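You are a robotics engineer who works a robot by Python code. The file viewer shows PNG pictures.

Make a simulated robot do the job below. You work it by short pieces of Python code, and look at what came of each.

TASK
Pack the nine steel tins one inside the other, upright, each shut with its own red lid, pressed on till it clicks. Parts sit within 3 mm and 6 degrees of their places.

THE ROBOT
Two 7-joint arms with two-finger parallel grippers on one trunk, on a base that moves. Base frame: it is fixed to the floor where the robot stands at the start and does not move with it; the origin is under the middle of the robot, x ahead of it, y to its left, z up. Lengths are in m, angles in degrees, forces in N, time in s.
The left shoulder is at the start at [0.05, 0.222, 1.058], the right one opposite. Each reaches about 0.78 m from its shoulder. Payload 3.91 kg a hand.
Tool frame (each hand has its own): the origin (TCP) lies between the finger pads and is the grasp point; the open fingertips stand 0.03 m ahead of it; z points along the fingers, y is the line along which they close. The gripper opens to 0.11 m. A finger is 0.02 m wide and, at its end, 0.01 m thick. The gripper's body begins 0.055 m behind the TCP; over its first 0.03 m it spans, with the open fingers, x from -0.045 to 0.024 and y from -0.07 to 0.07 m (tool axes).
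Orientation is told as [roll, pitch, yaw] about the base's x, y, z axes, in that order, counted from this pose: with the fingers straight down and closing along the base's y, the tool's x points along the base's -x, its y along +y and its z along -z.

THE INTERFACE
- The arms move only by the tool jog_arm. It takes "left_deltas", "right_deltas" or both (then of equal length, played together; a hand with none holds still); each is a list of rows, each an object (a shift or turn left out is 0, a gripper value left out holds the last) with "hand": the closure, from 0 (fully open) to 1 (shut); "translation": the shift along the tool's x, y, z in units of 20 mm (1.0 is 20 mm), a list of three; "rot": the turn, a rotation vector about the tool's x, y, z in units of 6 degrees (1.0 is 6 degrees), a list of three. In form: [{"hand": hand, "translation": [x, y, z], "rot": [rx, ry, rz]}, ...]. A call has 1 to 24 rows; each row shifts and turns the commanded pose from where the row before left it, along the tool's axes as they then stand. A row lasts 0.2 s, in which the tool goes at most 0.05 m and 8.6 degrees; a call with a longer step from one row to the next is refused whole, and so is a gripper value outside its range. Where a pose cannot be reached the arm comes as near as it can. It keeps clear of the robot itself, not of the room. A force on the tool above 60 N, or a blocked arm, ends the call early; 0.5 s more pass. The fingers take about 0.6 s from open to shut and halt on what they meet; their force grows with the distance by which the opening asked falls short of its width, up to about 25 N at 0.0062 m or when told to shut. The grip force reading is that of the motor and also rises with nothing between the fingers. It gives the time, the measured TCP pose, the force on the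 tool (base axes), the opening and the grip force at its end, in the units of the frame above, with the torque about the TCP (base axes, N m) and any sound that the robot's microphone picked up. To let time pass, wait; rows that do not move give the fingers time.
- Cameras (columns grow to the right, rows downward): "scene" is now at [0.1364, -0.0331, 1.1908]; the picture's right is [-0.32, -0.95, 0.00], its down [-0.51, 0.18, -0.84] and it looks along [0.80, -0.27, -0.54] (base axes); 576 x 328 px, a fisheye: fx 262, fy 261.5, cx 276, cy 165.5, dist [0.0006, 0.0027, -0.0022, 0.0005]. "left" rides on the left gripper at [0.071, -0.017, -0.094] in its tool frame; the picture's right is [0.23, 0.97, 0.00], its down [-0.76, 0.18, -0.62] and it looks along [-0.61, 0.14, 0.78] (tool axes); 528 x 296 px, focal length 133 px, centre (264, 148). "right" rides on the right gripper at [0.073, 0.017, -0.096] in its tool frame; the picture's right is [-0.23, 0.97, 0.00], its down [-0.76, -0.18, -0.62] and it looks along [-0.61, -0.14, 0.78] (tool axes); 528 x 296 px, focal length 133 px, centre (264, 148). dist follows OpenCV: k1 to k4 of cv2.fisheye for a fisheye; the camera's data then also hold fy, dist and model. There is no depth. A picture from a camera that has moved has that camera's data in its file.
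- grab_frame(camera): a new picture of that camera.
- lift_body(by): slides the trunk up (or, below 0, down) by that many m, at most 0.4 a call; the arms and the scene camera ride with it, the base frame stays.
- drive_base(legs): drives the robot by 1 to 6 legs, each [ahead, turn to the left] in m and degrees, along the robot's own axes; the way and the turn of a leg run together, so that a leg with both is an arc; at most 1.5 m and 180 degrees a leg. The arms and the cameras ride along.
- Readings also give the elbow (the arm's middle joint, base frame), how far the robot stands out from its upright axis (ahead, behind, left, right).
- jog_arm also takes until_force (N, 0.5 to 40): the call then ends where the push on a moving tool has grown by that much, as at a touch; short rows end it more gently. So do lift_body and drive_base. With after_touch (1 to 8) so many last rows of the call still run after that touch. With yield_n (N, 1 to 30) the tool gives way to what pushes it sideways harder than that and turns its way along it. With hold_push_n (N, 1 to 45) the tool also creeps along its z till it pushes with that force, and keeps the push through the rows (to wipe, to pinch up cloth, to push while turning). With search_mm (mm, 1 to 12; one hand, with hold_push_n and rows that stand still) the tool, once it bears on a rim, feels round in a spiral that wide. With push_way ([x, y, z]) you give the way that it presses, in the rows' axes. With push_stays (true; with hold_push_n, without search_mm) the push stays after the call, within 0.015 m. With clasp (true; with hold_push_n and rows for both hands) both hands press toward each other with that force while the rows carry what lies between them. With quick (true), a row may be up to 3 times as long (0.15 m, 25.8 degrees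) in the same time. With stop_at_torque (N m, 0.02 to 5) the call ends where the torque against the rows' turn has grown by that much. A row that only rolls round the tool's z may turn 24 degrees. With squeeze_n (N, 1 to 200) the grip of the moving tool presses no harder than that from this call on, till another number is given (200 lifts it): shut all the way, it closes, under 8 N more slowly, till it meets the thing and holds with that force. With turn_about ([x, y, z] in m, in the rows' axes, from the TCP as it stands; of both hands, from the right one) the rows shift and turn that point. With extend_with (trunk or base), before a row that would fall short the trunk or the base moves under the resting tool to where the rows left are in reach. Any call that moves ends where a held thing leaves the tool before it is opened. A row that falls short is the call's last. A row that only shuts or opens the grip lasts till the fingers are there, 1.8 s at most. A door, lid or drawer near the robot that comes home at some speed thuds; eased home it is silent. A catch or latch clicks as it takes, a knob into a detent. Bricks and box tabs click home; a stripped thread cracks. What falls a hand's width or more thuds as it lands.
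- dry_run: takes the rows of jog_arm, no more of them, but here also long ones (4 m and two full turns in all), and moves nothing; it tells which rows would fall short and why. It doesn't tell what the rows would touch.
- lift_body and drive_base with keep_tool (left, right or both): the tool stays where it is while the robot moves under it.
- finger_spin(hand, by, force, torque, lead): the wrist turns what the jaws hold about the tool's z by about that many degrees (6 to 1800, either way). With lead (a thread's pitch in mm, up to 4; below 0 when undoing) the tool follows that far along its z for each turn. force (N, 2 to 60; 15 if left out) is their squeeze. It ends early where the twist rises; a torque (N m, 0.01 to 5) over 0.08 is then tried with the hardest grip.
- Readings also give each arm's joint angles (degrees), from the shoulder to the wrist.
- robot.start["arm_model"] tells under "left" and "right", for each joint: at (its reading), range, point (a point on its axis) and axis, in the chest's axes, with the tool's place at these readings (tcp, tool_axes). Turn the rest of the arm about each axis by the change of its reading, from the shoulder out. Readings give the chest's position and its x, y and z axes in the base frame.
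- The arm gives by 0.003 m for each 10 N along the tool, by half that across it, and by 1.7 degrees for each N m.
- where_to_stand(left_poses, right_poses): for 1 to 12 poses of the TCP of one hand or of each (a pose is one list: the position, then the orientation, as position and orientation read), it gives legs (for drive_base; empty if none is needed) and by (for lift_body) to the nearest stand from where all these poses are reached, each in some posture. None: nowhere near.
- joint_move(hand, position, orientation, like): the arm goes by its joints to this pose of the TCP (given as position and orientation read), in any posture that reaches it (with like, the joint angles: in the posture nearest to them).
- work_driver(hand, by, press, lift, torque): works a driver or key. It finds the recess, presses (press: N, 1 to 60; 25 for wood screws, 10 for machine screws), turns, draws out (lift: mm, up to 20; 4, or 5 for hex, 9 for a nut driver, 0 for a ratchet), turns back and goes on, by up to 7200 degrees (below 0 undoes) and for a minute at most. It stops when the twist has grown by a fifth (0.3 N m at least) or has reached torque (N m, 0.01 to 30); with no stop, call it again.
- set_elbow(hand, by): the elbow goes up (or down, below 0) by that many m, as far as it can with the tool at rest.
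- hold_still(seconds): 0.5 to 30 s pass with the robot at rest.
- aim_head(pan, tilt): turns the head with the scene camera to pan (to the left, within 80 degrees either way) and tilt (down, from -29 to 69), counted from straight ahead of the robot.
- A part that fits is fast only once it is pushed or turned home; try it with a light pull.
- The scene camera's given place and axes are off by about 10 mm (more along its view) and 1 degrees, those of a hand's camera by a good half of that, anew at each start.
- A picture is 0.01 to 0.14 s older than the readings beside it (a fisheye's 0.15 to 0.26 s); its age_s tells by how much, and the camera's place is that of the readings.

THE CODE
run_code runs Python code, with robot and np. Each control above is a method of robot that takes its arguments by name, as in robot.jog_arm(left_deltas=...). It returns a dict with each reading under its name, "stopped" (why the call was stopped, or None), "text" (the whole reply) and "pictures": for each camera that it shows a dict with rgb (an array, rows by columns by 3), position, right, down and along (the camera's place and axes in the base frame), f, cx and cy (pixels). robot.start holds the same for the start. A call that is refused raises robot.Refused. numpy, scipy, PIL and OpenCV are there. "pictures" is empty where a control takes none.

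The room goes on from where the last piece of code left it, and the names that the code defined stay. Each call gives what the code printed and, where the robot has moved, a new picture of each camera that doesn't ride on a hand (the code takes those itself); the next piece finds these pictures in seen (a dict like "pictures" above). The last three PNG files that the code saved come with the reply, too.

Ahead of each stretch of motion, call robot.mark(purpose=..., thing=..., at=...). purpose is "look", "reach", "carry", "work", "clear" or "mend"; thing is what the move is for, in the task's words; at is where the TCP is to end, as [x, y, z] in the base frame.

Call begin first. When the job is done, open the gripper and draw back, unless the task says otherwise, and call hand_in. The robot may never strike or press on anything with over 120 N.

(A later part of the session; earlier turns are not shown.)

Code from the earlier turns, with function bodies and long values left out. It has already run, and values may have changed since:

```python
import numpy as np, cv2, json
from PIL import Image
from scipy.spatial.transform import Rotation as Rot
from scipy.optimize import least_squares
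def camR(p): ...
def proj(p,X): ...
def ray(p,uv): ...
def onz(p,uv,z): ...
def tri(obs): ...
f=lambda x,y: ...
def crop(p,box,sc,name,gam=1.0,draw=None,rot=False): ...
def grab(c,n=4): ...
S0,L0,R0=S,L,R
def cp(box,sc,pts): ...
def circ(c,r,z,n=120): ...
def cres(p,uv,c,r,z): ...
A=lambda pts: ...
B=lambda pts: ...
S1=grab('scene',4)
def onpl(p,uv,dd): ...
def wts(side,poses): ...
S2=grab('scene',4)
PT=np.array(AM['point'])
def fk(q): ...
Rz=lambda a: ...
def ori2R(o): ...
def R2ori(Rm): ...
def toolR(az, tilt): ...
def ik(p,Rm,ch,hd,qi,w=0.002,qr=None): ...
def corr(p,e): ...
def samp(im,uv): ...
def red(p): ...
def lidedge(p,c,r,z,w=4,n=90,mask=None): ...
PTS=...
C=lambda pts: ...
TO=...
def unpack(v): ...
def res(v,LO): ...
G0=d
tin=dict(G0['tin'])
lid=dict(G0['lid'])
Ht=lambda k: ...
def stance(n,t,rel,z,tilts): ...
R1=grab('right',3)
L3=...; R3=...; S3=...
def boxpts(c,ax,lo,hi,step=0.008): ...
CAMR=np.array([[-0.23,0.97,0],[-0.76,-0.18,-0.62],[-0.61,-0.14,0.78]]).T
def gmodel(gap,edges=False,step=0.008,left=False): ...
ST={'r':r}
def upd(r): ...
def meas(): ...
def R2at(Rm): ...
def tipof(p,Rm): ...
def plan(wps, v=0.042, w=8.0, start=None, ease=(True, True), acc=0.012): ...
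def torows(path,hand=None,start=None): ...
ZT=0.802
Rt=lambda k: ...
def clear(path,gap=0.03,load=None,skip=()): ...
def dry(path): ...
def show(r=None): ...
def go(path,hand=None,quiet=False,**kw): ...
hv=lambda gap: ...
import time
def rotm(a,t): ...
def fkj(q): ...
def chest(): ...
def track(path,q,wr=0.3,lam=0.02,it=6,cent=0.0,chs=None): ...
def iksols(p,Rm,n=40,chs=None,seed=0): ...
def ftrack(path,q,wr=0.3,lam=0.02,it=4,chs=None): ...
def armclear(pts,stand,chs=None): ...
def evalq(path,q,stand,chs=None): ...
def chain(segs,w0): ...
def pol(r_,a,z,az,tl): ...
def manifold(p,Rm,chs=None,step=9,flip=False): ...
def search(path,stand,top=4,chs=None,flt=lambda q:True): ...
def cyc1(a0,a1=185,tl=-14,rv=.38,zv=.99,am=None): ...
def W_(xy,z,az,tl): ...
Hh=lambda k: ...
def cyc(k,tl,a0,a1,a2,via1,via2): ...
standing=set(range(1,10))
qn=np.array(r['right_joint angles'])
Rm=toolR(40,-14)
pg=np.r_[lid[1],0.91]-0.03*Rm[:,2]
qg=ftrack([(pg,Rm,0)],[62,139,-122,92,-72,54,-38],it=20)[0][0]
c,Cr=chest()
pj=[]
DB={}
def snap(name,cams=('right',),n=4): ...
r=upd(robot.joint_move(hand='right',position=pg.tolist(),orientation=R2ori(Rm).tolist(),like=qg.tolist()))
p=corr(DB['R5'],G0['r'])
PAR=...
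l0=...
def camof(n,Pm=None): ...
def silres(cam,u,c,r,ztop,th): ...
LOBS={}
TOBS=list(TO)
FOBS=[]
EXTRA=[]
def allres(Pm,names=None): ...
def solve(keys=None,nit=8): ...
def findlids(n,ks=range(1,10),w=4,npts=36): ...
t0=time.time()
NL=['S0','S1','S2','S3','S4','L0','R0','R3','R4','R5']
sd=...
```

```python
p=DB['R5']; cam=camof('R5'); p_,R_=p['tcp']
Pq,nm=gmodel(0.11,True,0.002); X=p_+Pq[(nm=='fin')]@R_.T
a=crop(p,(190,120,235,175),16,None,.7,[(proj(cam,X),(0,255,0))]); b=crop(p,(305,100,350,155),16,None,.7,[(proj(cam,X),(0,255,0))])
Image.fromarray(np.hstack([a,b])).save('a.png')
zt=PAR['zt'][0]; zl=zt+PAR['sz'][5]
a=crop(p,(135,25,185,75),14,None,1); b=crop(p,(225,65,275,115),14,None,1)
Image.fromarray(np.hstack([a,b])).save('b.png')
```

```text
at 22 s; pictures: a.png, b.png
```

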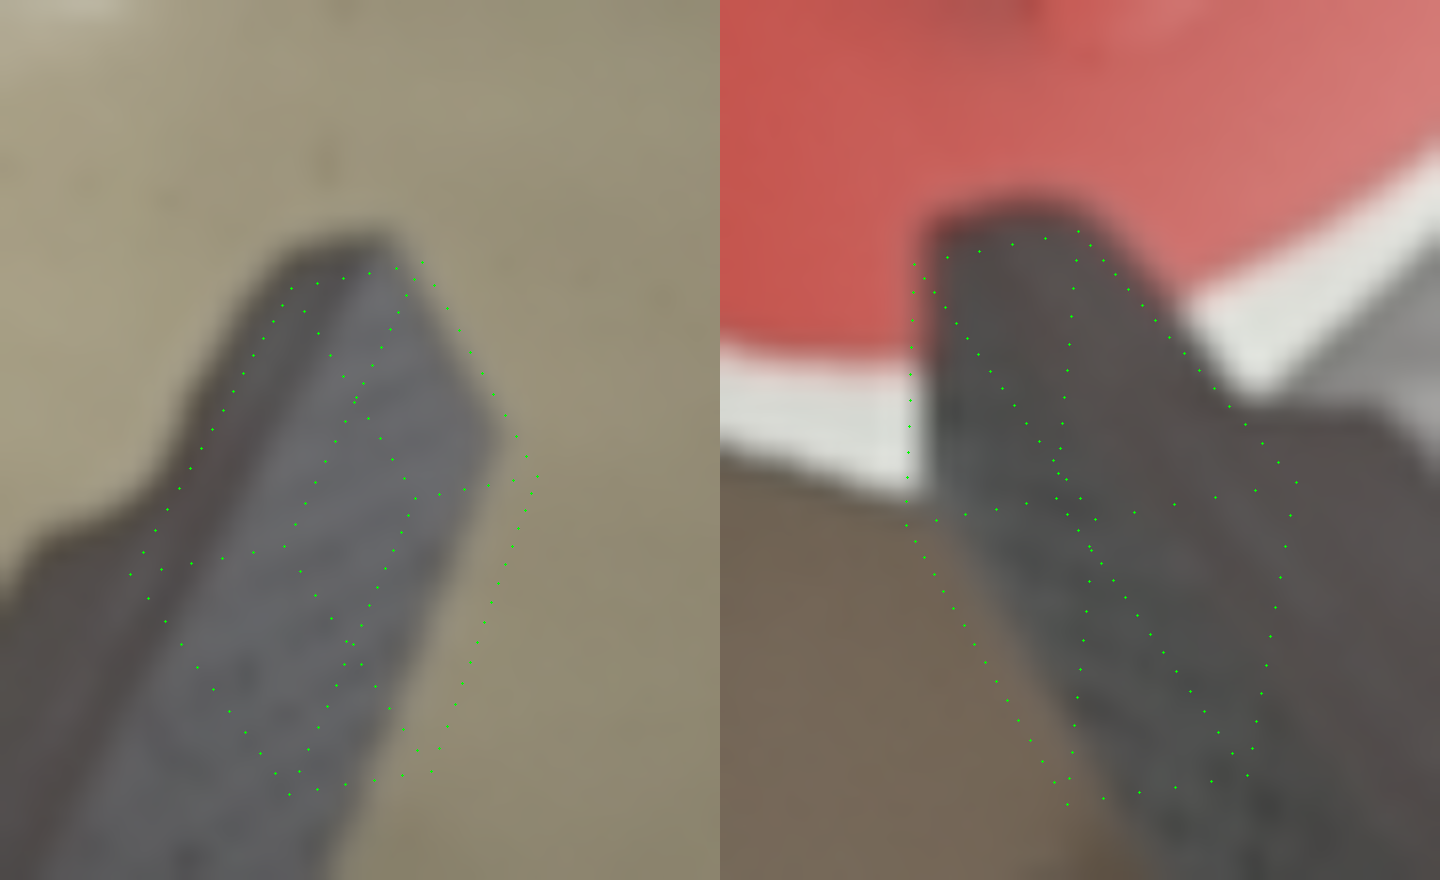

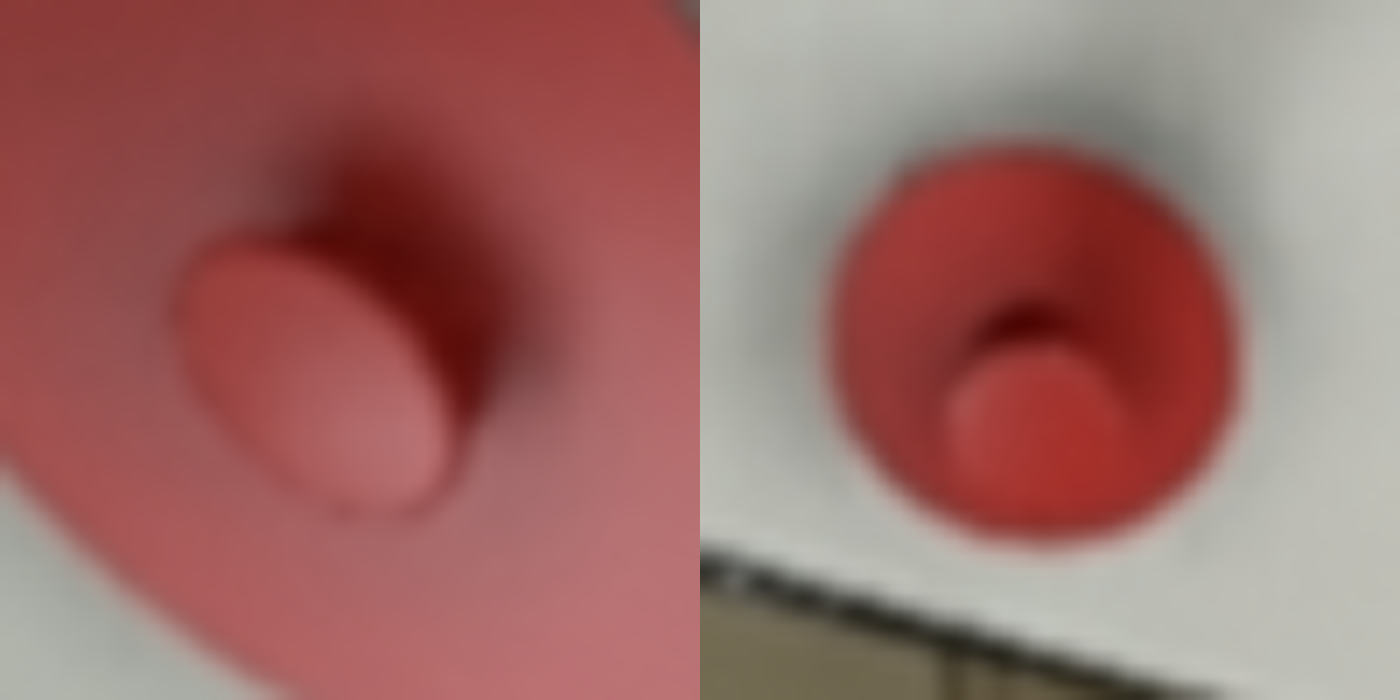

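```python
FOBS.clear()
FOBS.append(('R5',np.array([[.01,-.055,.03],[-.01,-.055,.03],[.01,-.065,.03],[.01,.055,.03],[-.01,.055,.03],[.01,.065,.03]]),
  np.r_[cp((190,120),16,[(392,226),(507,440),(280,250)]),cp((305,100),16,[(202,212),(202,490),(355,183)])]))
def blocks():
    B=[]
    def cmdeps(n): return [DB[n]['cam'],'i'+n]
    for c_,sp,sa,sr in(('s',.006,.012,.012),('l',.004,.008,.007),('r',.004,.008,.007)):
        B.append(([c_],lambda Pm,cm,c_=c_,s_=np.array([sp,sp,sa]+[sr]*3+[.3,.3,.001]):Pm[c_]/s_))
    B.append((['sz'],lambda Pm,cm:np.array([(Pm['sz'][5]-.007)/.003,(Pm['sz'][6]-.002)/.001])))
    for k in PAR:
        if k[0]=='i': B.append(([k],lambda Pm,cm,k=k:Pm[k]/np.array([.0008]*3+[.0015]*3)))
    for k,o in PTS.items():
        for n,u in o.items(): B.append((cmdeps(n)+['p'+k],lambda Pm,cm,n=n,k=k,u=u:(proj(cm(n),Pm['p'+k])[0]-u)/.7))
        if k[0] in 'AB': B.append((['p'+k,'zt'],lambda Pm,cm,k=k:np.array([(Pm['p'+k][2]-Pm['zt'][0])/.0005])))
    for n,k,w,u in TOBS:
        def fn(Pm,cm,n=n,k=k,w=w,u=u):
            r0,dr,h0,dh=Pm['sz'][:4]; j=int(str(k)[0])-1
            return cres(cm(n),u,Pm['t%s'%k],r0+dr*j-(.001 if w=='bot' else Pm['bead'][0] if w=='ridge' else 0),Pm['zt'][0]+(0 if w=='bot' else h0+dh*j-(.0005 if w=='ridge' else 0)))/(1.0 if w!='ridge' else 1.2)
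        B.append((cmdeps(n)+['t%s'%k,'sz','zt','bead'],fn))
    B.append((['bead'],lambda Pm,cm:(Pm['bead']-.0012)/.001))
    for (n,k),u in LOBS.items():
        B.append((cmdeps(n)+['l%d'%k,'sz','zt'],lambda Pm,cm,n=n,k=k,u=u:silres(cm(n),u,Pm['l%d'%k],Pm['sz'][4]+Pm['sz'][1]*(k-1),Pm['zt'][0]+Pm['sz'][5],Pm['sz'][6])/.7))
    for n,X,u in FOBS:
        B.append(([DB[n]['cam']],lambda Pm,cm,n=n,X=X,u=u:((proj(camof(n,{k:Pm[k] for k in 'slr'}),DB[n]['tcp'][0]+X@DB[n]['tcp'][1].T)-u)/.4).ravel()))
    return B+EXTRA
def solve(keys=None,nit=6):
    keys=keys or list(PAR); sz=[len(PAR[k]) for k in keys]; ix=np.r_[0,np.cumsum(sz)]; B=[b for b in blocks() if set(b[0])&set(keys)]
    def mkcm(Pm,base=None,chg=None):
        cams={}
        def cm(n):
            if base is not None and chg not in (DB[n]['cam'],'i'+n): return base(n)
            if n not in cams: cams[n]=camof(n,Pm)
            return cams[n]
        return cm
    for it in range(nit):
        cm0=mkcm(PAR); es=[fn(PAR,cm0) for _,fn in B]; off=np.r_[0,np.cumsum([len(e) for e in es])]; e=np.concatenate(es); J=np.zeros((len(e),ix[-1]))
        for i,k in enumerate(keys):
            bs=[b for b,(dp,_) in enumerate(B) if k in dp]
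            for j in range(sz[i]):
                v_=PAR[k].copy(); v_[j]+=1e-6; Pm={**PAR,k:v_}; cm=mkcm(Pm,cm0,k)
                for b in bs: J[off[b]:off[b+1],ix[i]+j]=(B[b][1](Pm,cm)-es[b])/1e-6
        w=1/np.sqrt(1+(e/2)**2); H=(J*w[:,None]).T@J+1e-3*np.eye(ix[-1]); dx=-np.linalg.solve(H,J.T@(w*e))
        for i,k in enumerate(keys): PAR[k]=PAR[k]+dx[ix[i]:ix[i+1]]
        if np.abs(J@dx).max()<.15: break
    sd=np.sqrt(np.diag(np.linalg.inv(H))); print('rms %.2f n %d it %d'%(np.sqrt(np.mean(e**2)),len(e),it)); return {k:sd[ix[i]:ix[i+1]] for i,k in enumerate(keys)}
PAR['bead']=np.array([.0012])
for n in DB: PAR['i'+n]=np.zeros(6)
t0=time.time(); sd=solve(); print(time.time()-t0)
def rep(keys):
    for k in keys: print(k,PAR[k],'+-',sd.get(k))
rep(['s','l','r','zt','sz','l1','t1','t2','iR5','iR3','iR4','iS3','iS4','iS0','iL0'])
n,X,u=FOBS[0]; print(proj(camof(n,{k:PAR[k] for k in 'slr'}),DB[n]['tcp'][0]+X@DB[n]['tcp'][1].T)-u)
cam=camof('R5')
for k,u in ((3,cp((135,25),14,[(178,300),(235,238),(320,255),(410,335),(455,440),(435,503),(380,514),(290,480),(200,390)])),(1,cp((225,65),14,[(245,420),(280,360),(335,342),(395,365),(425,430),(400,490),(340,515),(275,490)]))):
    r_=least_squares(lambda v:cres(cam,u,PAR['l%d'%k],v[0],v[1]),[.009,.835]); print(k,r_.x,r_.x[1]-PAR['zt'][0]-PAR['sz'][5],np.abs(r_.fun).max())
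```

```text
rms 0.39 n 1998 it 3
8.569075584411621
s [-0.0062 -0.0029 -0.014   0.0027  0.0158  0.0039 -0.0306 -0.0725 -0.0001] +- [0.0015 0.0013 0.0013 0.0018 0.0023 0.0014 0.297  0.295  0.001 ]
l [-0.0022  0.0022 -0.0152  0.0078 -0.0001 -0.0036 -0.0959 -0.0394 -0.    ] +- [0.0016 0.0017 0.0018 0.0026 0.0024 0.0022 0.2736 0.2728 0.001 ]
r [-0.0015 -0.0007 -0.0003 -0.0029  0.0066 -0.0028  0.0808 -0.1272 -0.001 ] +- [0.0004 0.0003 0.0005 0.0021 0.0019 0.0014 0.2238 0.2621 0.001 ]
zt [0.8142] +- [0.0016]
sz [0.0231 0.0079 0.0259 0.0253 0.0222 0.0054 0.0012] +- [0.0004 0.     0.0013 0.0003 0.0001 0.0013 0.0003]
l1 [ 0.5246 -0.649 ] +- [0.0008 0.0009]
t1 [ 0.5004 -0.0365] +- [0.0018 0.0013]
t2 [0.655 0.137] +- [0.004 0.003]
iR5 [-0.0004 -0.0019 -0.0001  0.0007  0.0011  0.0007] +- [0.0008 0.0008 0.0007 0.0015 0.0014 0.0013]
iR3 [ 0.0002 -0.0003 -0.0007  0.0008 -0.0009  0.0004] +- [0.0007 0.0007 0.0008 0.0013 0.0012 0.0012]
iR4 [-0.0001  0.0001  0.     -0.0007  0.0002 -0.0002] +- [0.0007 0.0007 0.0007 0.0013 0.0012 0.0012]
iS3 [-0.0002  0.0004  0.     -0.0012 -0.0005  0.0005] +- [0.0007 0.0007 0.0007 0.0012 0.0011 0.0013]
iS4 [ 0.0002 -0.0004 -0.0001  0.0011  0.0011 -0.0003] +- [0.0007 0.0007 0.0008 0.0011 0.0011 0.0014]
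iS0 [ 0.0002 -0.      0.0004 -0.0002 -0.0001  0.0001] +- [0.0007 0.0007 0.0007 0.001  0.001  0.0011]
iL0 [-0.      0.0003 -0.     -0.0002  0.0001 -0.0001] +- [0.0008 0.0008 0.0008 0.0014 0.0014 0.0015]
[[ 0.7285  0.1494]
 [ 0.9629  0.4654]
 [-0.5307  0.336 ]
 [-0.4107  0.197 ]
 [-0.8377 -0.3198]
 [ 0.4464 -0.1183]]
3 [0.0093 0.8314] 0.011867492744010368 0.33538271408441994
1 [0.0095 0.8322] 0.012594688192252991 0.16541479062173206
at 22 s; pictures: none, as the robot has not moved
```

```python
def sync():
    global ZT,Rt,Ht
    ZT=PAR['zt'][0]; r0,dr,h0,dh=PAR['sz'][:4]
    Rt=lambda k:r0+dr*(k-1); Ht=lambda k:ZT+h0+dh*(k-1)
    for k in range(1,10): tin[k]=PAR['t%d'%k].copy(); lid[k]=PAR['l%d'%k].copy()
sync()
def Ktool(tl):
    t=np.radians(abs(tl)); gx=-np.sign(tl)*min(.004,max(0,(abs(tl)-15)/25*.004)); d=(.008-(.01-abs(gx))*np.sin(t))/np.cos(t)
    return np.array([gx,0,.03-d])
def KW(K,az,tl,Kt=None):
    Kt=Ktool(tl) if Kt is None else Kt
    return (*(np.array(K)+toolR(az,tl)@(np.array([0,0,.03])-Kt)),az,tl)
def plaincam(n): return camof(n,{k:PAR[k] for k in 'slr'})
def lidlocal(n,k,c,z,w=5,free=False,draw=True):
    cam=plaincam(n); r=PAR['sz'][4]+PAR['sz'][1]*(k-1); th=PAR['sz'][6]; c=np.array(c[:2])
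    for w_ in (w,3,2):
        u=lidedge(cam,c,r,z,w=w_,n=90)
        s_=least_squares(lambda v:silres(cam,u,v[:2],r,v[2] if free else z,th),np.r_[c,z] if free else c,loss='soft_l1',f_scale=.4,x_scale=.01); c=s_.x[:2]
        if free: z=s_.x[2]
    if draw:
        U=proj(cam,circ(c,r,z,90)); m=U.mean(0); h=int(max(60,np.ptp(U,axis=0).max()*.65)); box=(max(0,int(m[0]-h*1.2)),max(0,int(m[1]-h)),min(528,int(m[0]+h*1.2)),min(296,int(m[1]+h)))
        crop(DB[n],box,max(3,int(450/h)),'a.png',1,[(U,(0,255,0)),(u,(255,255,0))])
    return np.r_[c,z],len(u),round(float(np.std(s_.fun)),2)
zl=ZT+PAR['sz'][5]
c1,*x=lidlocal('R5',1,lid[1],zl,draw=False); print(c1,x,lidlocal('R5',6,lid[6],zl,free=True,draw=False),lidlocal('R5',3,lid[3],zl,free=True,draw=False))
c1[:2]+=[.0016,.002]
path=plan([KW(c1+[0,0,.0105+.028],40,-14)],v=.02,acc=.008)
robot.mark(purpose='reach',thing='knob of the smallest red lid',at=path[-1][0].tolist())
go(path,hand=np.linspace(0,hv(.032),len(path)+1)[1:])
snap('6')
print(lidlocal('R6',1,c1,zl),lidlocal('R6',1,c1,zl,free=True,draw=False),lidlocal('R6',6,lid[6],zl,free=True,draw=False))
```

```text
[ 0.5227 -0.6498  0.8196] [90, 0.06] (array([ 0.5748, -0.7645,  0.8213]), 83, 0.11) (array([ 0.5291, -0.5403,  0.8239]), 79, 0.1)
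t 22.9 stop: None | tip [ 0.5236 -0.6495  0.8524] az/tilt [ 40.  -14.1] roll 0.1 | dcmd [ 0.4 -0.8 -0.1] | F [-0.3, 0.4, -0.4] T [0.0, -0.01, 0.01] gap 0.0319 gf 0.1
   q [60.0, 131.7, -130.7, 95.7, -74.8, 39.8, -32.0] elb [0.4197, -0.5848, 1.3149] chest [0.0976, -0.2414, 1.2317]
    {"right joints allow a turn about the tool's z of": [300.0, -140.0]}
(array([ 0.5487, -0.65  ,  0.8196]), 90, 0.11) (array([ 0.5489, -0.6497,  0.8203]), 90, 0.11) (array([ 0.5732, -0.7643,  0.8209]), 90, 0.1)
at 23 s; pictures: scene, a.png
```

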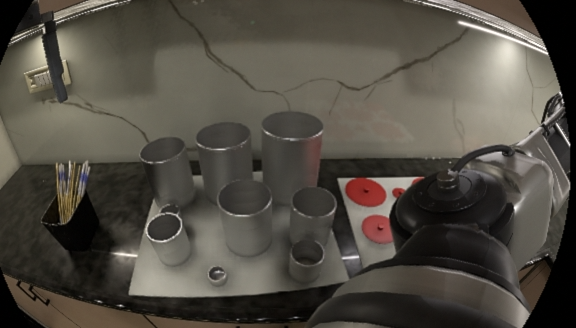

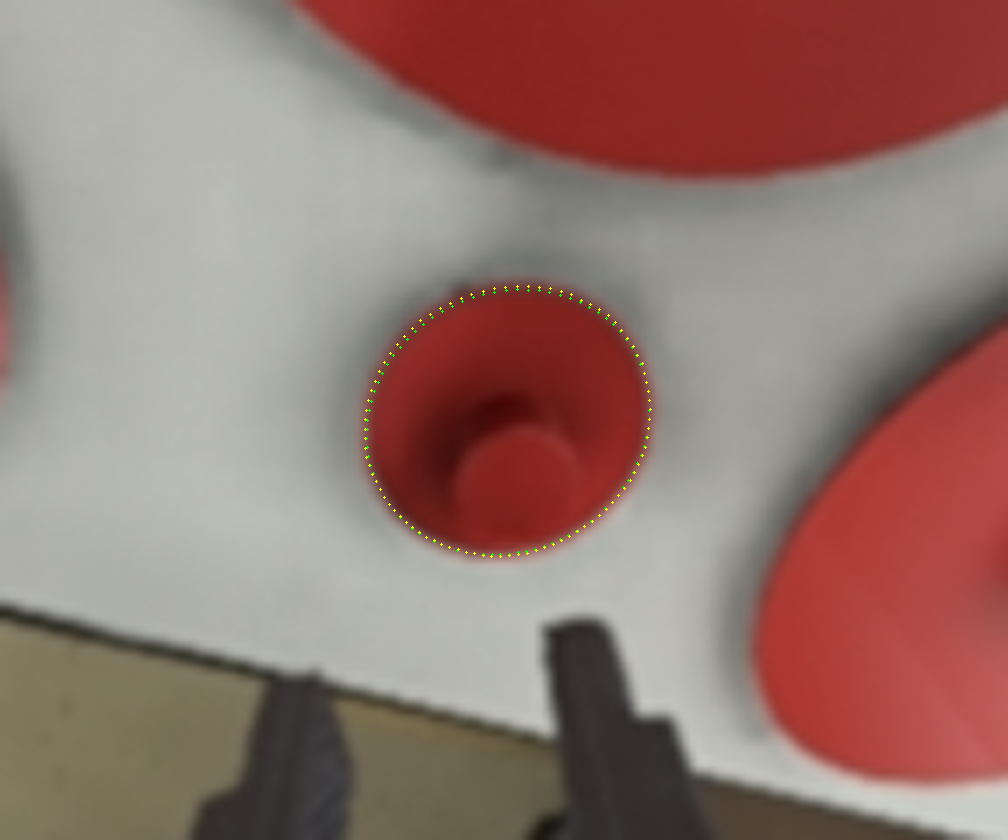

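```python
print(ST['r']['text'])
snap('7',('right','scene'))
cam=plaincam('R7')
print(lidlocal('R7',1,[.5487,-.65],zl,draw=False),[lidlocal('R7',k,lid[k],zl,draw=False) for k in (3,6,9)])
crop(DB['R7'],(0,0,528,296),3,'a.png',1,[(proj(cam,circ(lid[k],Rt(k)-.001,zl,60)),(0,255,0)) for k in (1,3,6,9)]);
cam=camof('S4')
crop(DB['S7'],(110,100,430,300),5,'b.png',.8,[(proj(cam,circ(tin[k],Rt(k),Ht(k),60)),(0,255,0)) for k in range(1,10)]);
```

```text
time: 22.9
left_position: [0.342, 0.08, 1.3328]
left_orientation: [0.1, 0.0, 57.8]
left_contact_force: [-0.1, -1.2, -0.6]
left_ft_torque: [0.02, 0.01, 0.0]
left_finger_gap: 0.1102
left_gripper_force: 0.1
left_joint angles: [122.2, -0.2, -76.8, 61.1, -65.7, 115.1, -109.3]
left_elbow: [0.0856, 0.1183, 1.3927]
right_position: [0.5292, -0.6448, 0.8815]
right_orientation: [0.1, -14.1, -140.0]
right_contact_force: [-0.3, 0.4, -0.4]
right_ft_torque: [0.0, -0.01, 0.01]
right_finger_gap: 0.0319
right_gripper_force: 0.1
right_joint angles: [60.0, 131.7, -130.7, 95.7, -74.8, 39.8, -32.0]
right_elbow: [0.4197, -0.5848, 1.3149]
right joints allow a turn about the tool's z of: [300.0, -140.0]
trunk travel left (down, up): [-0.473, 0.009]
robot x, y, heading: [0.0963, -0.2465, 57.6]
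stands out: [0.447, 0.293, 0.293, 0.65]
chest position: [0.0976, -0.2414, 1.2317]
chest axes: [[0.5339, 0.8455, 0.0], [-0.8455, 0.5339, 0.0001], [0.0001, 0.0, 1.0]]
head pan, tilt: [-52.0, 36.1]
numpy/_core/_methods.py:222: RuntimeWarning: Degrees of freedom <= 0 for slice
  ret = _var(a, axis=axis, dtype=dtype, out=out, ddof=ddof,
numpy/_core/_methods.py:180: RuntimeWarning: invalid value encountered in divide
  arrmean = um.true_divide(arrmean, div, out=arrmean,
numpy/_core/_methods.py:214: RuntimeWarning: invalid value encountered in scalar divide
  ret = ret.dtype.type(ret / rcount)
(array([ 0.5487, -0.65  ,  0.8196]), 90, 0.11) [(array([ 0.5262, -0.5391,  0.8196]), 85, 0.4), (array([ 0.5733, -0.7657,  0.8196]), 90, 0.2), (array([ 0.6716, -0.6145,  0.8196]), 0, nan)]
at 23 s; pictures: a.png, b.png
```

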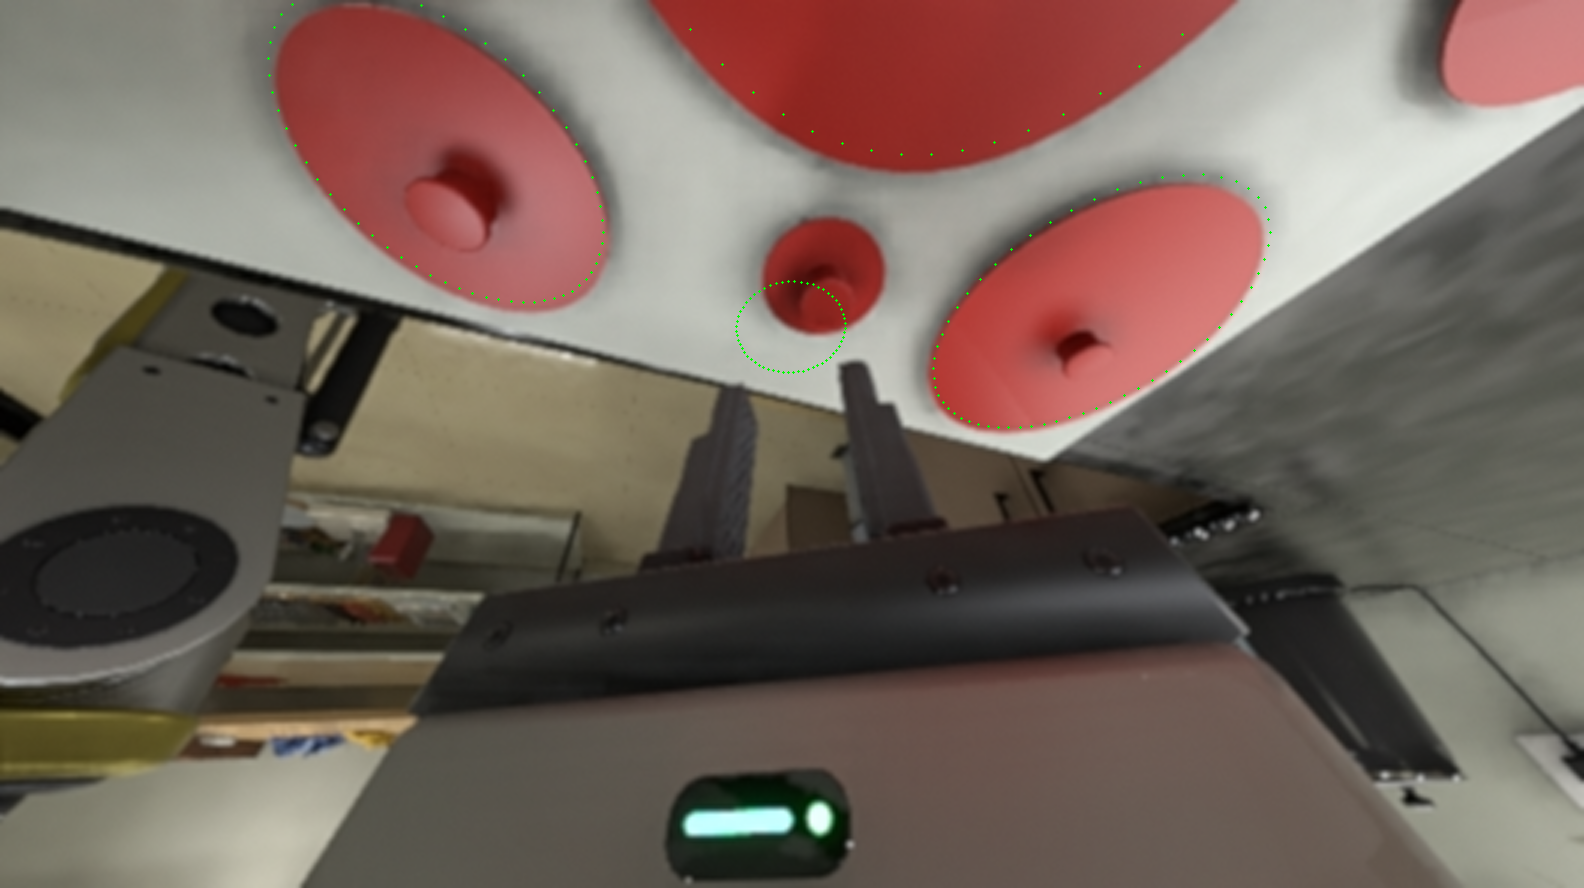

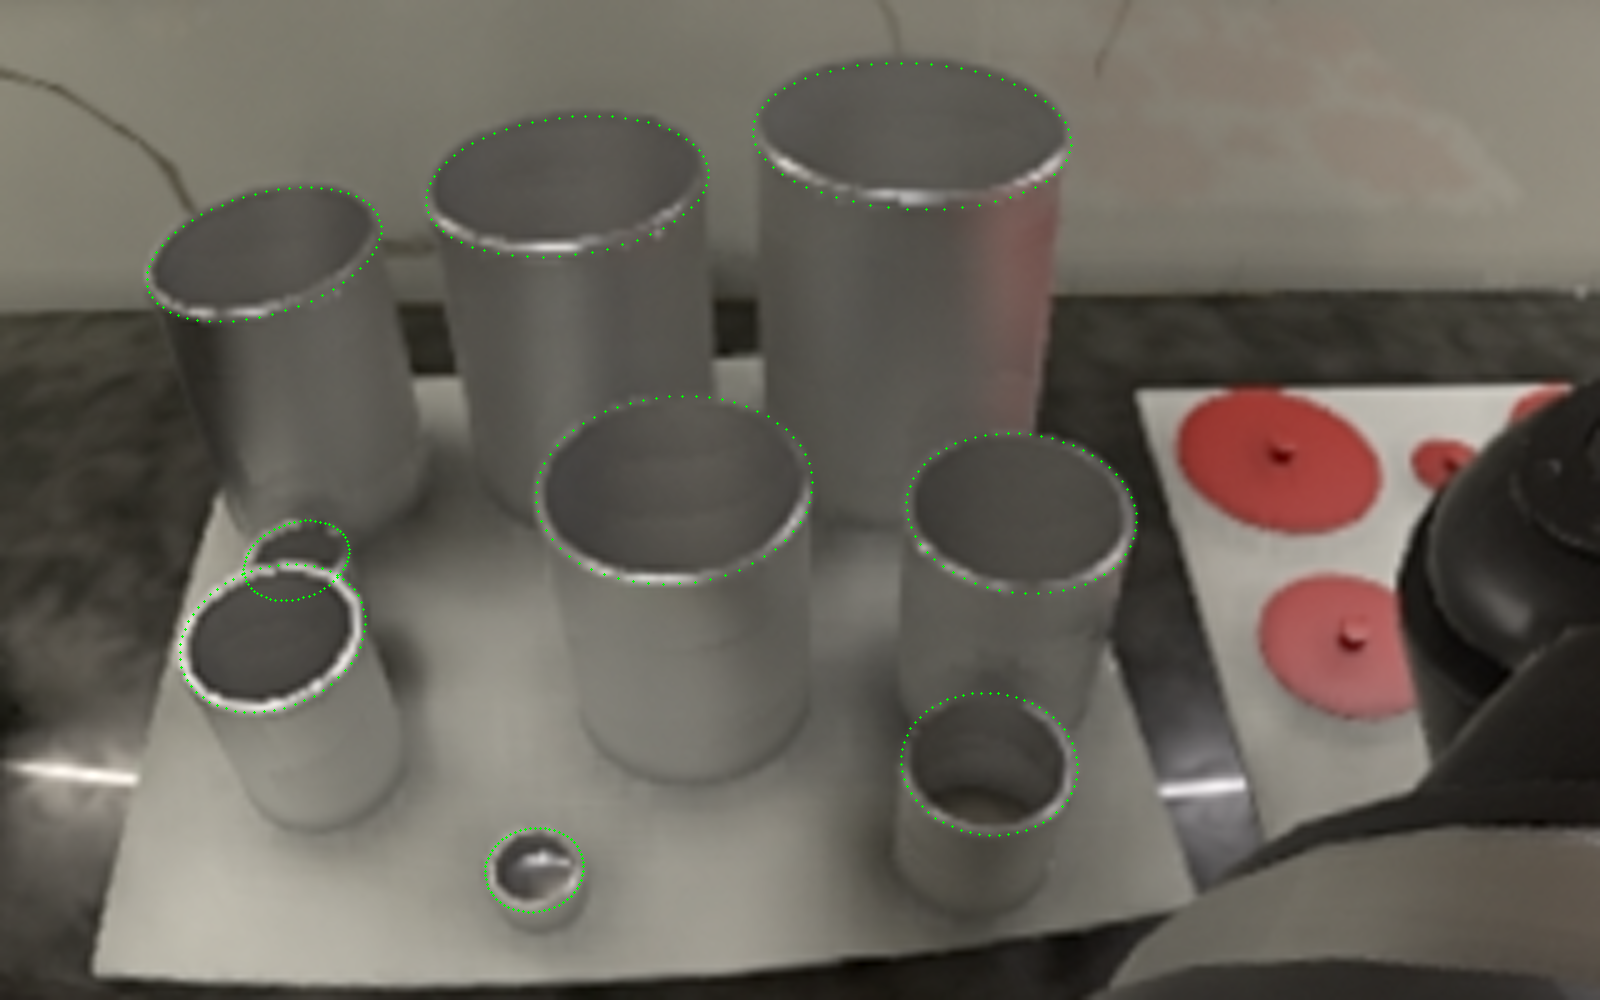

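```python
import warnings; warnings.filterwarnings('ignore')
def lidedge(p,c,r,z,w=4,n=90,mask=None):
    X=circ(c,r,z,n); ok=(X-p['position'])@p['along']>0.02
    U=proj(p,X); Ui=proj(p,circ(c,r*.99,z,n)); Tn=np.roll(U,-1,0)-np.roll(U,1,0); N=np.c_[Tn[:,1],-Tn[:,0]];N/=np.linalg.norm(N,axis=1,keepdims=True)
    N*=np.sign(((U-Ui)*N).sum(1))[:,None]
    s=np.arange(-w-2.5,w+2.51,.25); G=U[:,None]+N[:,None]*s[None,:,None]
    a=p['rgb'].astype(np.float32); rd=samp(red(p),G); lum=samp(a.mean(2),G); H,Wd=a.shape[:2]; out=[]; m_=10
    for i in range(n):
        if not(ok[i] and 4<U[i,0]<Wd-5 and 4<U[i,1]<H-5): continue
        g=-np.gradient(cv2.GaussianBlur(rd[i][None],(0,0),2)[0]); j=m_+np.argmax(g[m_:-m_])
        hi,lo=rd[i,j-m_],rd[i,j+m_]
        if hi<28 or lo>0.35*hi or lum[i,j+m_]<MINLUM: continue
        m=(hi+lo)/2; k=j-m_+np.argmax(rd[i,j-m_:j+m_+1]<m)
        ss=s[k-1]+.25*(rd[i,k-1]-m)/(rd[i,k-1]-rd[i,k]+1e-9)
        uv=U[i]+N[i]*ss
        if mask is not None and mask[int(np.clip(uv[1],0,H-1)),int(np.clip(uv[0],0,Wd-1))]: continue
        out.append(uv)
    return np.array(out).reshape(-1,2)
MINLUM=70
PAR['iR7']=np.zeros(6)
findlids('R7',(3,4,6,9),w=6,npts=72); findlids('R5',(3,4,6,9),w=5,npts=72)
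PAR['l1b']=np.array([.5487,-.65])
u1b=lidedge(camof('R7'),PAR['l1b'],PAR['sz'][4],zl,w=2,n=36)
EXTRA.append((['r','iR7','l1b','sz','zt'],lambda Pm,cm:silres(cm('R7'),u1b,Pm['l1b'],Pm['sz'][4],Pm['zt'][0]+Pm['sz'][5],Pm['sz'][6])/.7))
sd=solve(); rep(['r','zt','sz','l1','l1b','l3','l6','l9','iR5','iR7']); sync(); zl=ZT+PAR['sz'][5]
for n in('R5','R7'):
    for k in(3,4,6,9):
        if (n,k) in LOBS: e=silres(camof(n),LOBS[n,k],PAR['l%d'%k],PAR['sz'][4]+PAR['sz'][1]*(k-1),zl,PAR['sz'][6]); print(n,k,len(e),e.mean().round(2),e.std().round(2))
print(lidlocal('R7',1,[.5487,-.65],zl,draw=False))
p=DB['R7']; cam=plaincam('R7'); p_,R_=p['tcp']
Pq,nm=gmodel(0.0319,True,0.002); X=p_+Pq[(nm=='fin')]@R_.T
crop(p,(225,105,310,165),16,'a.png',.7,[(proj(cam,X),(0,255,0))]);
```

```text
rms 0.39 n 2298 it 2
r [-0.0015 -0.001  -0.0005 -0.0025  0.0065 -0.0007  0.2038 -0.4348 -0.0014] +- [0.0004 0.0003 0.0005 0.002  0.0017 0.0013 0.2061 0.2601 0.001 ]
zt [0.8154] +- [0.0015]
sz [0.0231 0.008  0.026  0.0253 0.0223 0.0051 0.0009] +- [0.0004 0.     0.0013 0.0003 0.0001 0.0013 0.0002]
l1 [ 0.5237 -0.6492] +- [0.0006 0.0007]
l1b [ 0.5508 -0.6487] +- [0.0006 0.0007]
l3 [ 0.5285 -0.5393] +- [0.0005 0.0006]
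l6 [ 0.5746 -0.764 ] +- [0.0007 0.0008]
l9 [ 0.67   -0.6152] +- [0.0006 0.0007]
iR5 [-0.0007 -0.0012  0.0008 -0.0003  0.0011  0.0009] +- [0.0006 0.0006 0.0006 0.0014 0.0012 0.0011]
iR7 [-0.0002 -0.0013 -0.0009  0.0004  0.0009  0.0008] +- [0.0006 0.0006 0.0006 0.0013 0.0011 0.0011]
R5 3 62 -0.2 0.09
R5 4 20 -0.06 0.12
R5 6 67 0.06 0.11
R5 9 20 0.01 0.09
R7 3 62 -0.18 0.11
R7 4 10 0.01 0.15
R7 6 72 -0.09 0.13
R7 9 20 -0.15 0.09
(array([ 0.5492, -0.6496,  0.8205]), 90, 0.1)
at 23 s; pictures: a.png
```

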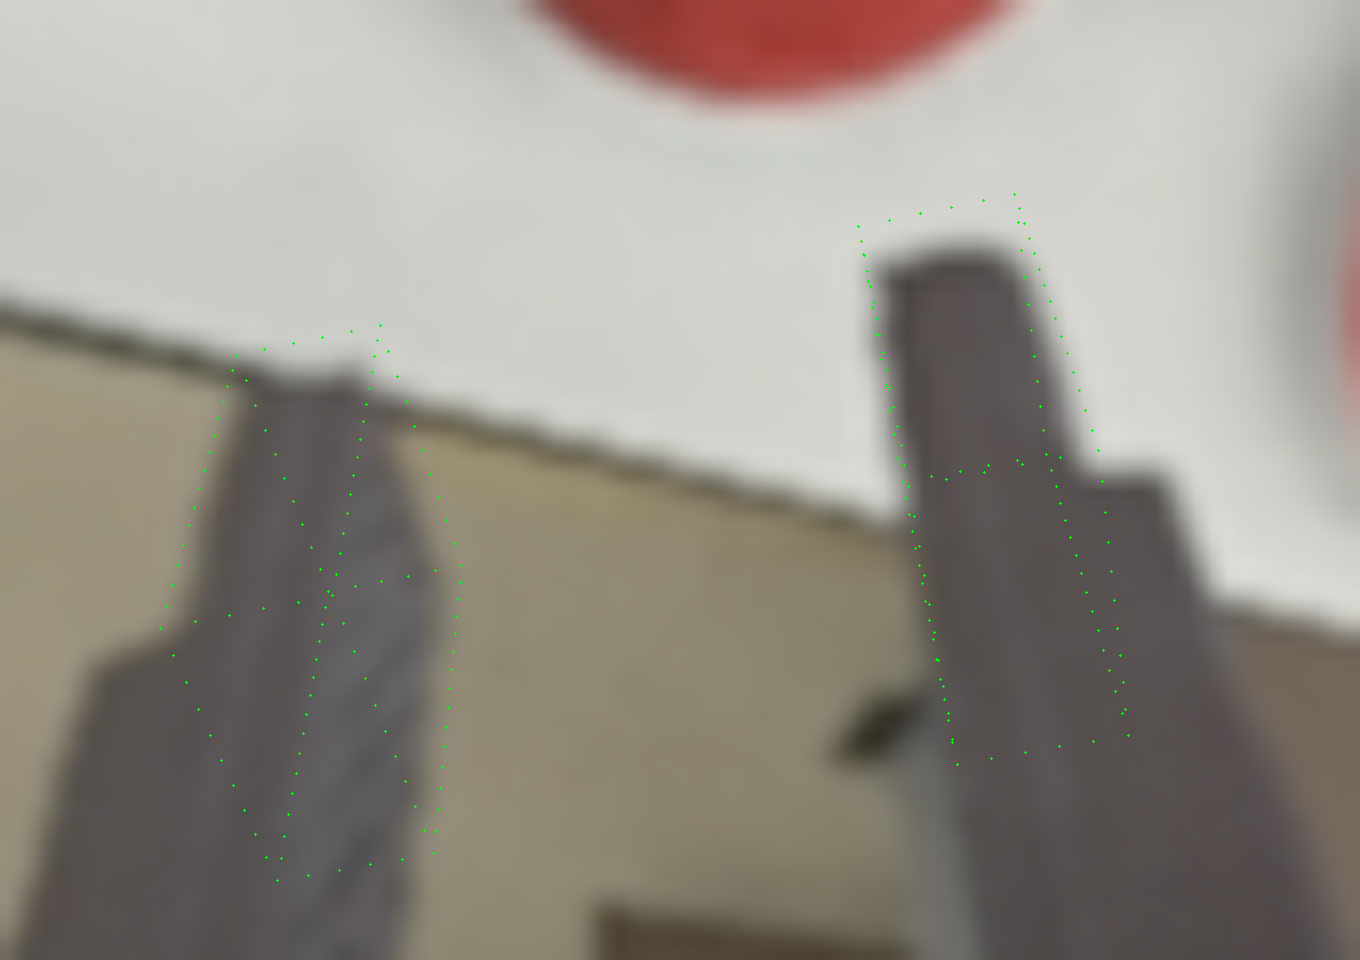

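```python
for n in('R4','R5','R6','R7'):
    p=DB[n]; p_,R_=p['tcp']; print(n,R_.T@(p['position']-p_),np.degrees(Rot.from_matrix((R_.T@camR(p))@CAMR.T).as_rotvec()).round(2),p['position'])
r=robot.grab_frame(camera='right'); print({k:v for k,v in r.items() if k!='pictures'}); print({k:v for k,v in r['pictures']['right'].items() if k!='rgb'})
c,Cr=chest(); a,b,_,_=fkj(np.array(ST['r']['right_joint angles'])); print(Cr@a+c,meas()[0],ST['cmd'][0])
```

```text
R4 [ 0.0742  0.0175 -0.0951] [ 0.08  0.11 -0.11] [ 0.4436 -0.2433  1.4314]
R5 [ 0.0754  0.0165 -0.0948] [ 0.04  0.06 -0.11] [ 0.6236 -0.6116  1.0138]
R6 [ 0.0727  0.0161 -0.0943] [ 0.12  0.04 -0.16] [ 0.611  -0.5969  0.9553]
R7 [ 0.0727  0.0161 -0.0943] [ 0.12  0.04 -0.16] [ 0.611  -0.5969  0.9553]
{'stopped': None, 'text': 'taken', 'taken': ''}
{'position': array([ 0.611 , -0.5969,  0.9553]), 'right': array([ 0.4581, -0.8872,  0.0564]), 'down': array([-0.5638, -0.2409,  0.79  ]), 'along': array([-0.6873, -0.3936, -0.6105]), 'f': 132.8, 'cx': 264.0, 'cy': 148.0, 'age_s': 0.042}
[ 0.5292 -0.6437  0.8817] [ 0.5292 -0.6448  0.8815] [ 0.5288 -0.644   0.8816]
at 23 s; pictures: none, as the robot has not moved
```

```python
s=robot.start
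DB['R0']['tcp']=(np.array(s['right_position']),ori2R(s['right_orientation'])); DB['R1']['tcp']=(np.array([0.2835, 0.3689, 1.1635]),ori2R([0,0,103.1])); DB['R3']['tcp']=(np.array([0.499,-0.19,1.2637]),ori2R([-.1,0,57.8]))
RN=['R0','R1','R3','R4','R5','R6']
CAMR=Rot.from_matrix([DB[n]['tcp'][1].T@camR(DB[n]) for n in RN]).mean().as_matrix()
print(np.mean([DB[n]['tcp'][1].T@(DB[n]['position']-DB[n]['tcp'][0]) for n in RN],0))
CAMP=np.array([.0733,.017,-.0955])
def setpose(p,pos,Rm):
    p['tcp']=(pos,Rm); p['position']=pos+Rm@CAMP; C_=Rm@CAMR; p['right'],p['down'],p['along']=C_[:,0],C_[:,1],C_[:,2]
def fuse(p,cmd=None,wc=2):
    Rc=camR(p)@CAMR.T; ps=[p['tcp'][0],p['position']-Rc@CAMP]; Rs=[p['tcp'][1],Rc]
    p['raw']=(np.mean(ps,0),Rot.from_matrix(Rs).mean().as_matrix()); p['cmd']=cmd
    if cmd is not None: ps+=[cmd[0]]*wc; Rs+=[cmd[1]]*wc
    setpose(p,np.mean(ps,0),Rot.from_matrix(Rs).mean().as_matrix())
for n in('R0','R1','R3','R4'): fuse(DB[n])
fuse(DB['R5'],(pg,toolR(40,-14))); fuse(DB['R6'],ST['cmd']); fuse(DB['R7'],ST['cmd'])
def snap(name,cams=('right',),n=4,wc=2):
    for c_ in cams:
        p=grab(c_,n); p['tcp']=meas(); p['gap']=ST['r']['right_finger_gap']; p['cam']=c_[0]; DB[c_[0].upper()+name]=p
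        if c_=='right': fuse(p,ST['cmd'],wc)
FOBS.append(('R7',np.array([[.01,-.016,.03],[.01,-.026,.03],[.01,.016,.03],[.01,.026,.03]]),cp((225,105),16,[(372,355),(235,378),(872,252),(1020,230)])))
sd=solve(); rep(['r','zt','sz','l1','l1b','l3','l6','l9','iR5','iR7']); sync(); zl=ZT+PAR['sz'][5]
for n,X,u in FOBS: print((proj(plaincam(n),DB[n]['tcp'][0]+X@DB[n]['tcp'][1].T)-u).round(1).tolist())
print(lidlocal('R7',1,[.5487,-.65],zl,draw=False),lidlocal('R7',1,[.5487,-.65],zl,free=True,draw=False),lidlocal('R7',6,lid[6],zl,free=True,draw=False),DB['R7']['tcp'][0]-ST['cmd'][0])
```

```text
[ 0.0731  0.017  -0.0949]
rms 0.38 n 2306 it 2
r [-0.0029 -0.0031 -0.0004 -0.0042  0.009  -0.0018  0.0219 -0.4934 -0.0011] +- [0.0003 0.0003 0.0005 0.002  0.0016 0.0012 0.2027 0.2639 0.001 ]
zt [0.8148] +- [0.0015]
sz [0.0231 0.0079 0.026  0.0253 0.0223 0.0049 0.0009] +- [0.0004 0.     0.0013 0.0003 0.0001 0.0013 0.0002]
l1 [ 0.5243 -0.6484] +- [0.0006 0.0007]
l1b [ 0.5514 -0.6477] +- [0.0006 0.0007]
l3 [ 0.529  -0.5385] +- [0.0005 0.0006]
l6 [ 0.5754 -0.7629] +- [0.0007 0.0008]
l9 [ 0.6704 -0.614 ] +- [0.0006 0.0007]
iR5 [-0.0006 -0.0011  0.0005 -0.0001  0.0012  0.001 ] +- [0.0006 0.0006 0.0006 0.0014 0.0012 0.0011]
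iR7 [ 0.     -0.0008 -0.0001  0.0003  0.0006  0.0007] +- [0.0006 0.0006 0.0005 0.0013 0.0011 0.0011]
[[0.5, 0.0], [0.8, 0.4], [-0.8, 0.2], [-0.2, 0.0], [-0.7, -0.5], [0.7, -0.3]]
[[0.6, 0.1], [0.3, 0.4], [-0.9, 0.4], [-0.5, -0.2]]
(array([ 0.5506, -0.6481,  0.8198]), 90, 0.1) (array([ 0.5504, -0.6482,  0.8195]), 90, 0.11) (array([ 0.5748, -0.7626,  0.8205]), 90, 0.1) [-0.0002 -0.0004 -0.0003]
at 23 s; pictures: none, as the robot has not moved
```

```python
def tocmd(n,X):
    # a point seen in picture n, told in the frame of the commanded pose
    p_,R_=DB[n]['tcp']; pc,Rc=DB[n]['cmd']; return pc+Rc@(R_.T@(np.array(X)-p_))
c1=tocmd('R7',lidlocal('R7',1,[.5487,-.65],zl,draw=False)[0])
path=plan([KW(c1+[0,0,.0105+.016],40,-14),KW(c1+[0,0,.0105],40,-14)],v=.014,acc=.007)
robot.mark(purpose='reach',thing='knob of the smallest red lid',at=path[-1][0].tolist())
r=go(path,until_force=8)
snap('8'); c=lidlocal('R8',1,c1,zl,draw=True); p_,R_=DB['R8']['tcp']; Kt=R_.T@(c[0]+[0,0,.0105]-p_); print(c,Kt,Ktool(-14))
if not r['stopped'] and np.abs(Kt-Ktool(-14)).max()<.003:
    r=upd(robot.jog_arm(right_deltas=[{'hand':1.0}])); show()
    snap('9'); crop(DB['R9'],(215,90,315,170),10,'b.png')
```

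```text
t 25.1 stop: None | tip [ 0.5499 -0.6476  0.8251] az/tilt [ 40.1 -14. ] roll 0.0 | dcmd [0.3 1.  0.1] | F [0.8, 0.4, 0.4] T [0.02, -0.03, 0.01] gap 0.0319 gf 0.0
   q [65.5, 125.1, -135.2, 87.9, -72.0, 39.7, -33.1] elb [0.4446, -0.5837, 1.283] chest [0.0976, -0.2414, 1.2317]
    {"right joints allow a turn about the tool's z of": [280.0, -140.0]}
(array([ 0.5536, -0.649 ,  0.8198]), 62, 0.15) [0.0012 0.0031 0.024 ] [0.     0.     0.0242]
at 25 s; pictures: scene, a.png
```

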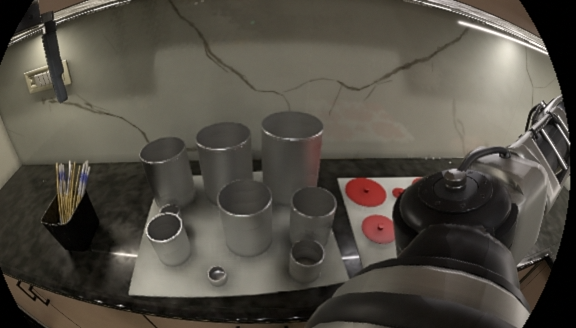

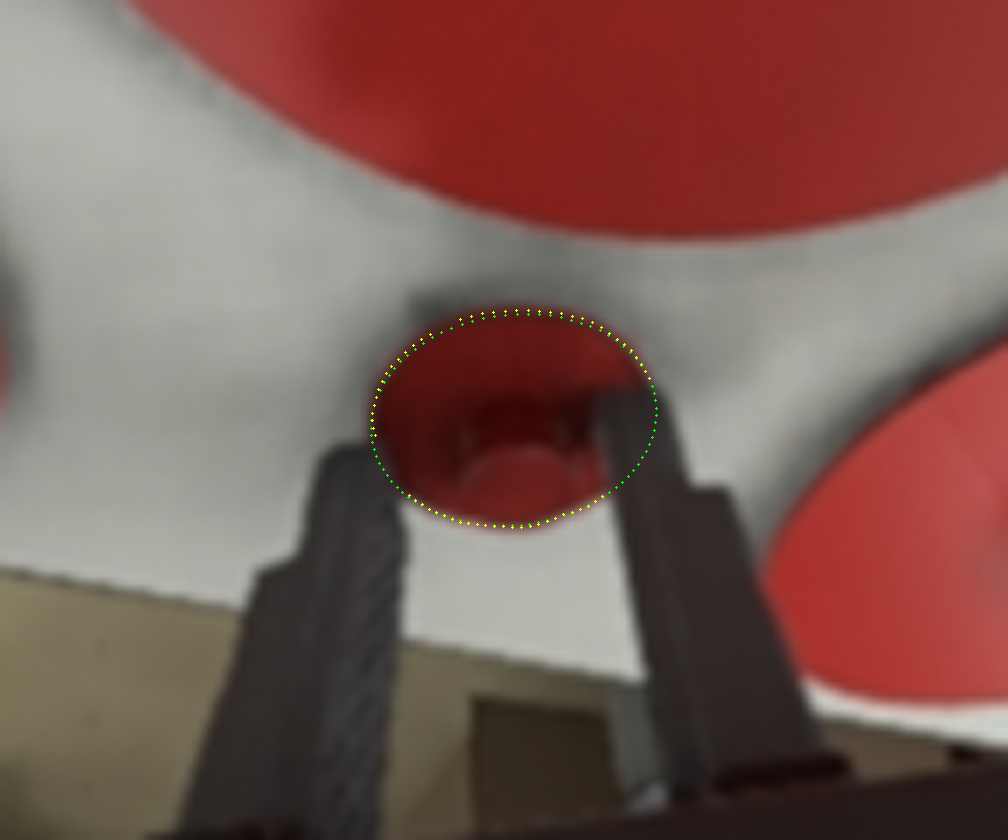

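```python
for n in('R7','R8'):
    print(n,[lidlocal(n,k,lid[k],zl,draw=False) for k in (3,6,9)],lidlocal(n,1,c1,zl,free=True,draw=False),DB[n]['raw'][0]-DB[n]['cmd'][0])
snap('8b'); print(lidlocal('R8b',1,c1,zl,draw=False))
c,Cr=chest(); a,b,_,_=fkj(np.array(ST['r']['right_joint angles'])); print(Cr@a+c,meas()[0],ST['cmd'][0])
```

```text
R7 [(array([ 0.5281, -0.5383,  0.8198]), 83, 0.16), (array([ 0.5748, -0.7634,  0.8198]), 90, 0.11), (array([ 0.6695, -0.6143,  0.8198]), 26, 0.1)] (array([ 0.5504, -0.6482,  0.8195]), 90, 0.11) [-0.0003 -0.0007 -0.0005]
R8 [(array([ 0.5285, -0.5386,  0.8198]), 90, 0.24), (array([ 0.5752, -0.7649,  0.8198]), 71, 0.17), (array([ 0.6697, -0.6154,  0.8198]), 36, 0.36)] (array([ 0.5535, -0.649 ,  0.8197]), 62, 0.15) [-0.0001  0.0004 -0.0005]
(array([ 0.5535, -0.649 ,  0.8198]), 62, 0.16)
[ 0.5556 -0.6427  0.8537] [ 0.5555 -0.6429  0.8542] [ 0.5552 -0.6439  0.8541]
at 25 s; pictures: none, as the robot has not moved
```

```python
c1=tocmd('R8b',lidlocal('R8b',1,c1,zl,draw=False)[0])
path=plan([KW(c1+[0,0,.0105],40,-14)],v=.014,acc=.007); path=path+[path[-1]]
robot.mark(purpose='reach',thing='knob of the smallest red lid',at=path[-1][0].tolist())
rows=torows(path[:-1],hv(.028))+[{'hand':1.0}]
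r=upd(robot.jog_arm(right_deltas=rows)); ST['cmd']=path[-1][:2]; show()
snap('9'); c=lidlocal('R9',1,c1,zl,draw=True); p_,R_=DB['R9']['tcp']; print(c,R_.T@(c[0]+[0,0,.0105]-p_))
```

```text
t 25.8 stop: None | tip [ 0.5527 -0.6507  0.8256] az/tilt [ 40.1 -14. ] roll 0.1 | dcmd [ 0.1 -0.5  0.6] | F [-0.7, -1.2, 0.2] T [0.01, -0.01, 0.0] gap 0.0166 gf 24.7
   q [65.9, 125.0, -135.3, 87.1, -71.6, 40.1, -33.7] elb [0.4456, -0.5803, 1.2831] chest [0.0974, -0.2413, 1.2317]
    {"right joints allow a turn about the tool's z of": [280.0, -140.0]}
(array([ 0.5547, -0.6479,  0.8198]), 60, 0.25) [ 0.002  -0.0004  0.0242]
at 26 s; pictures: scene, a.png
```

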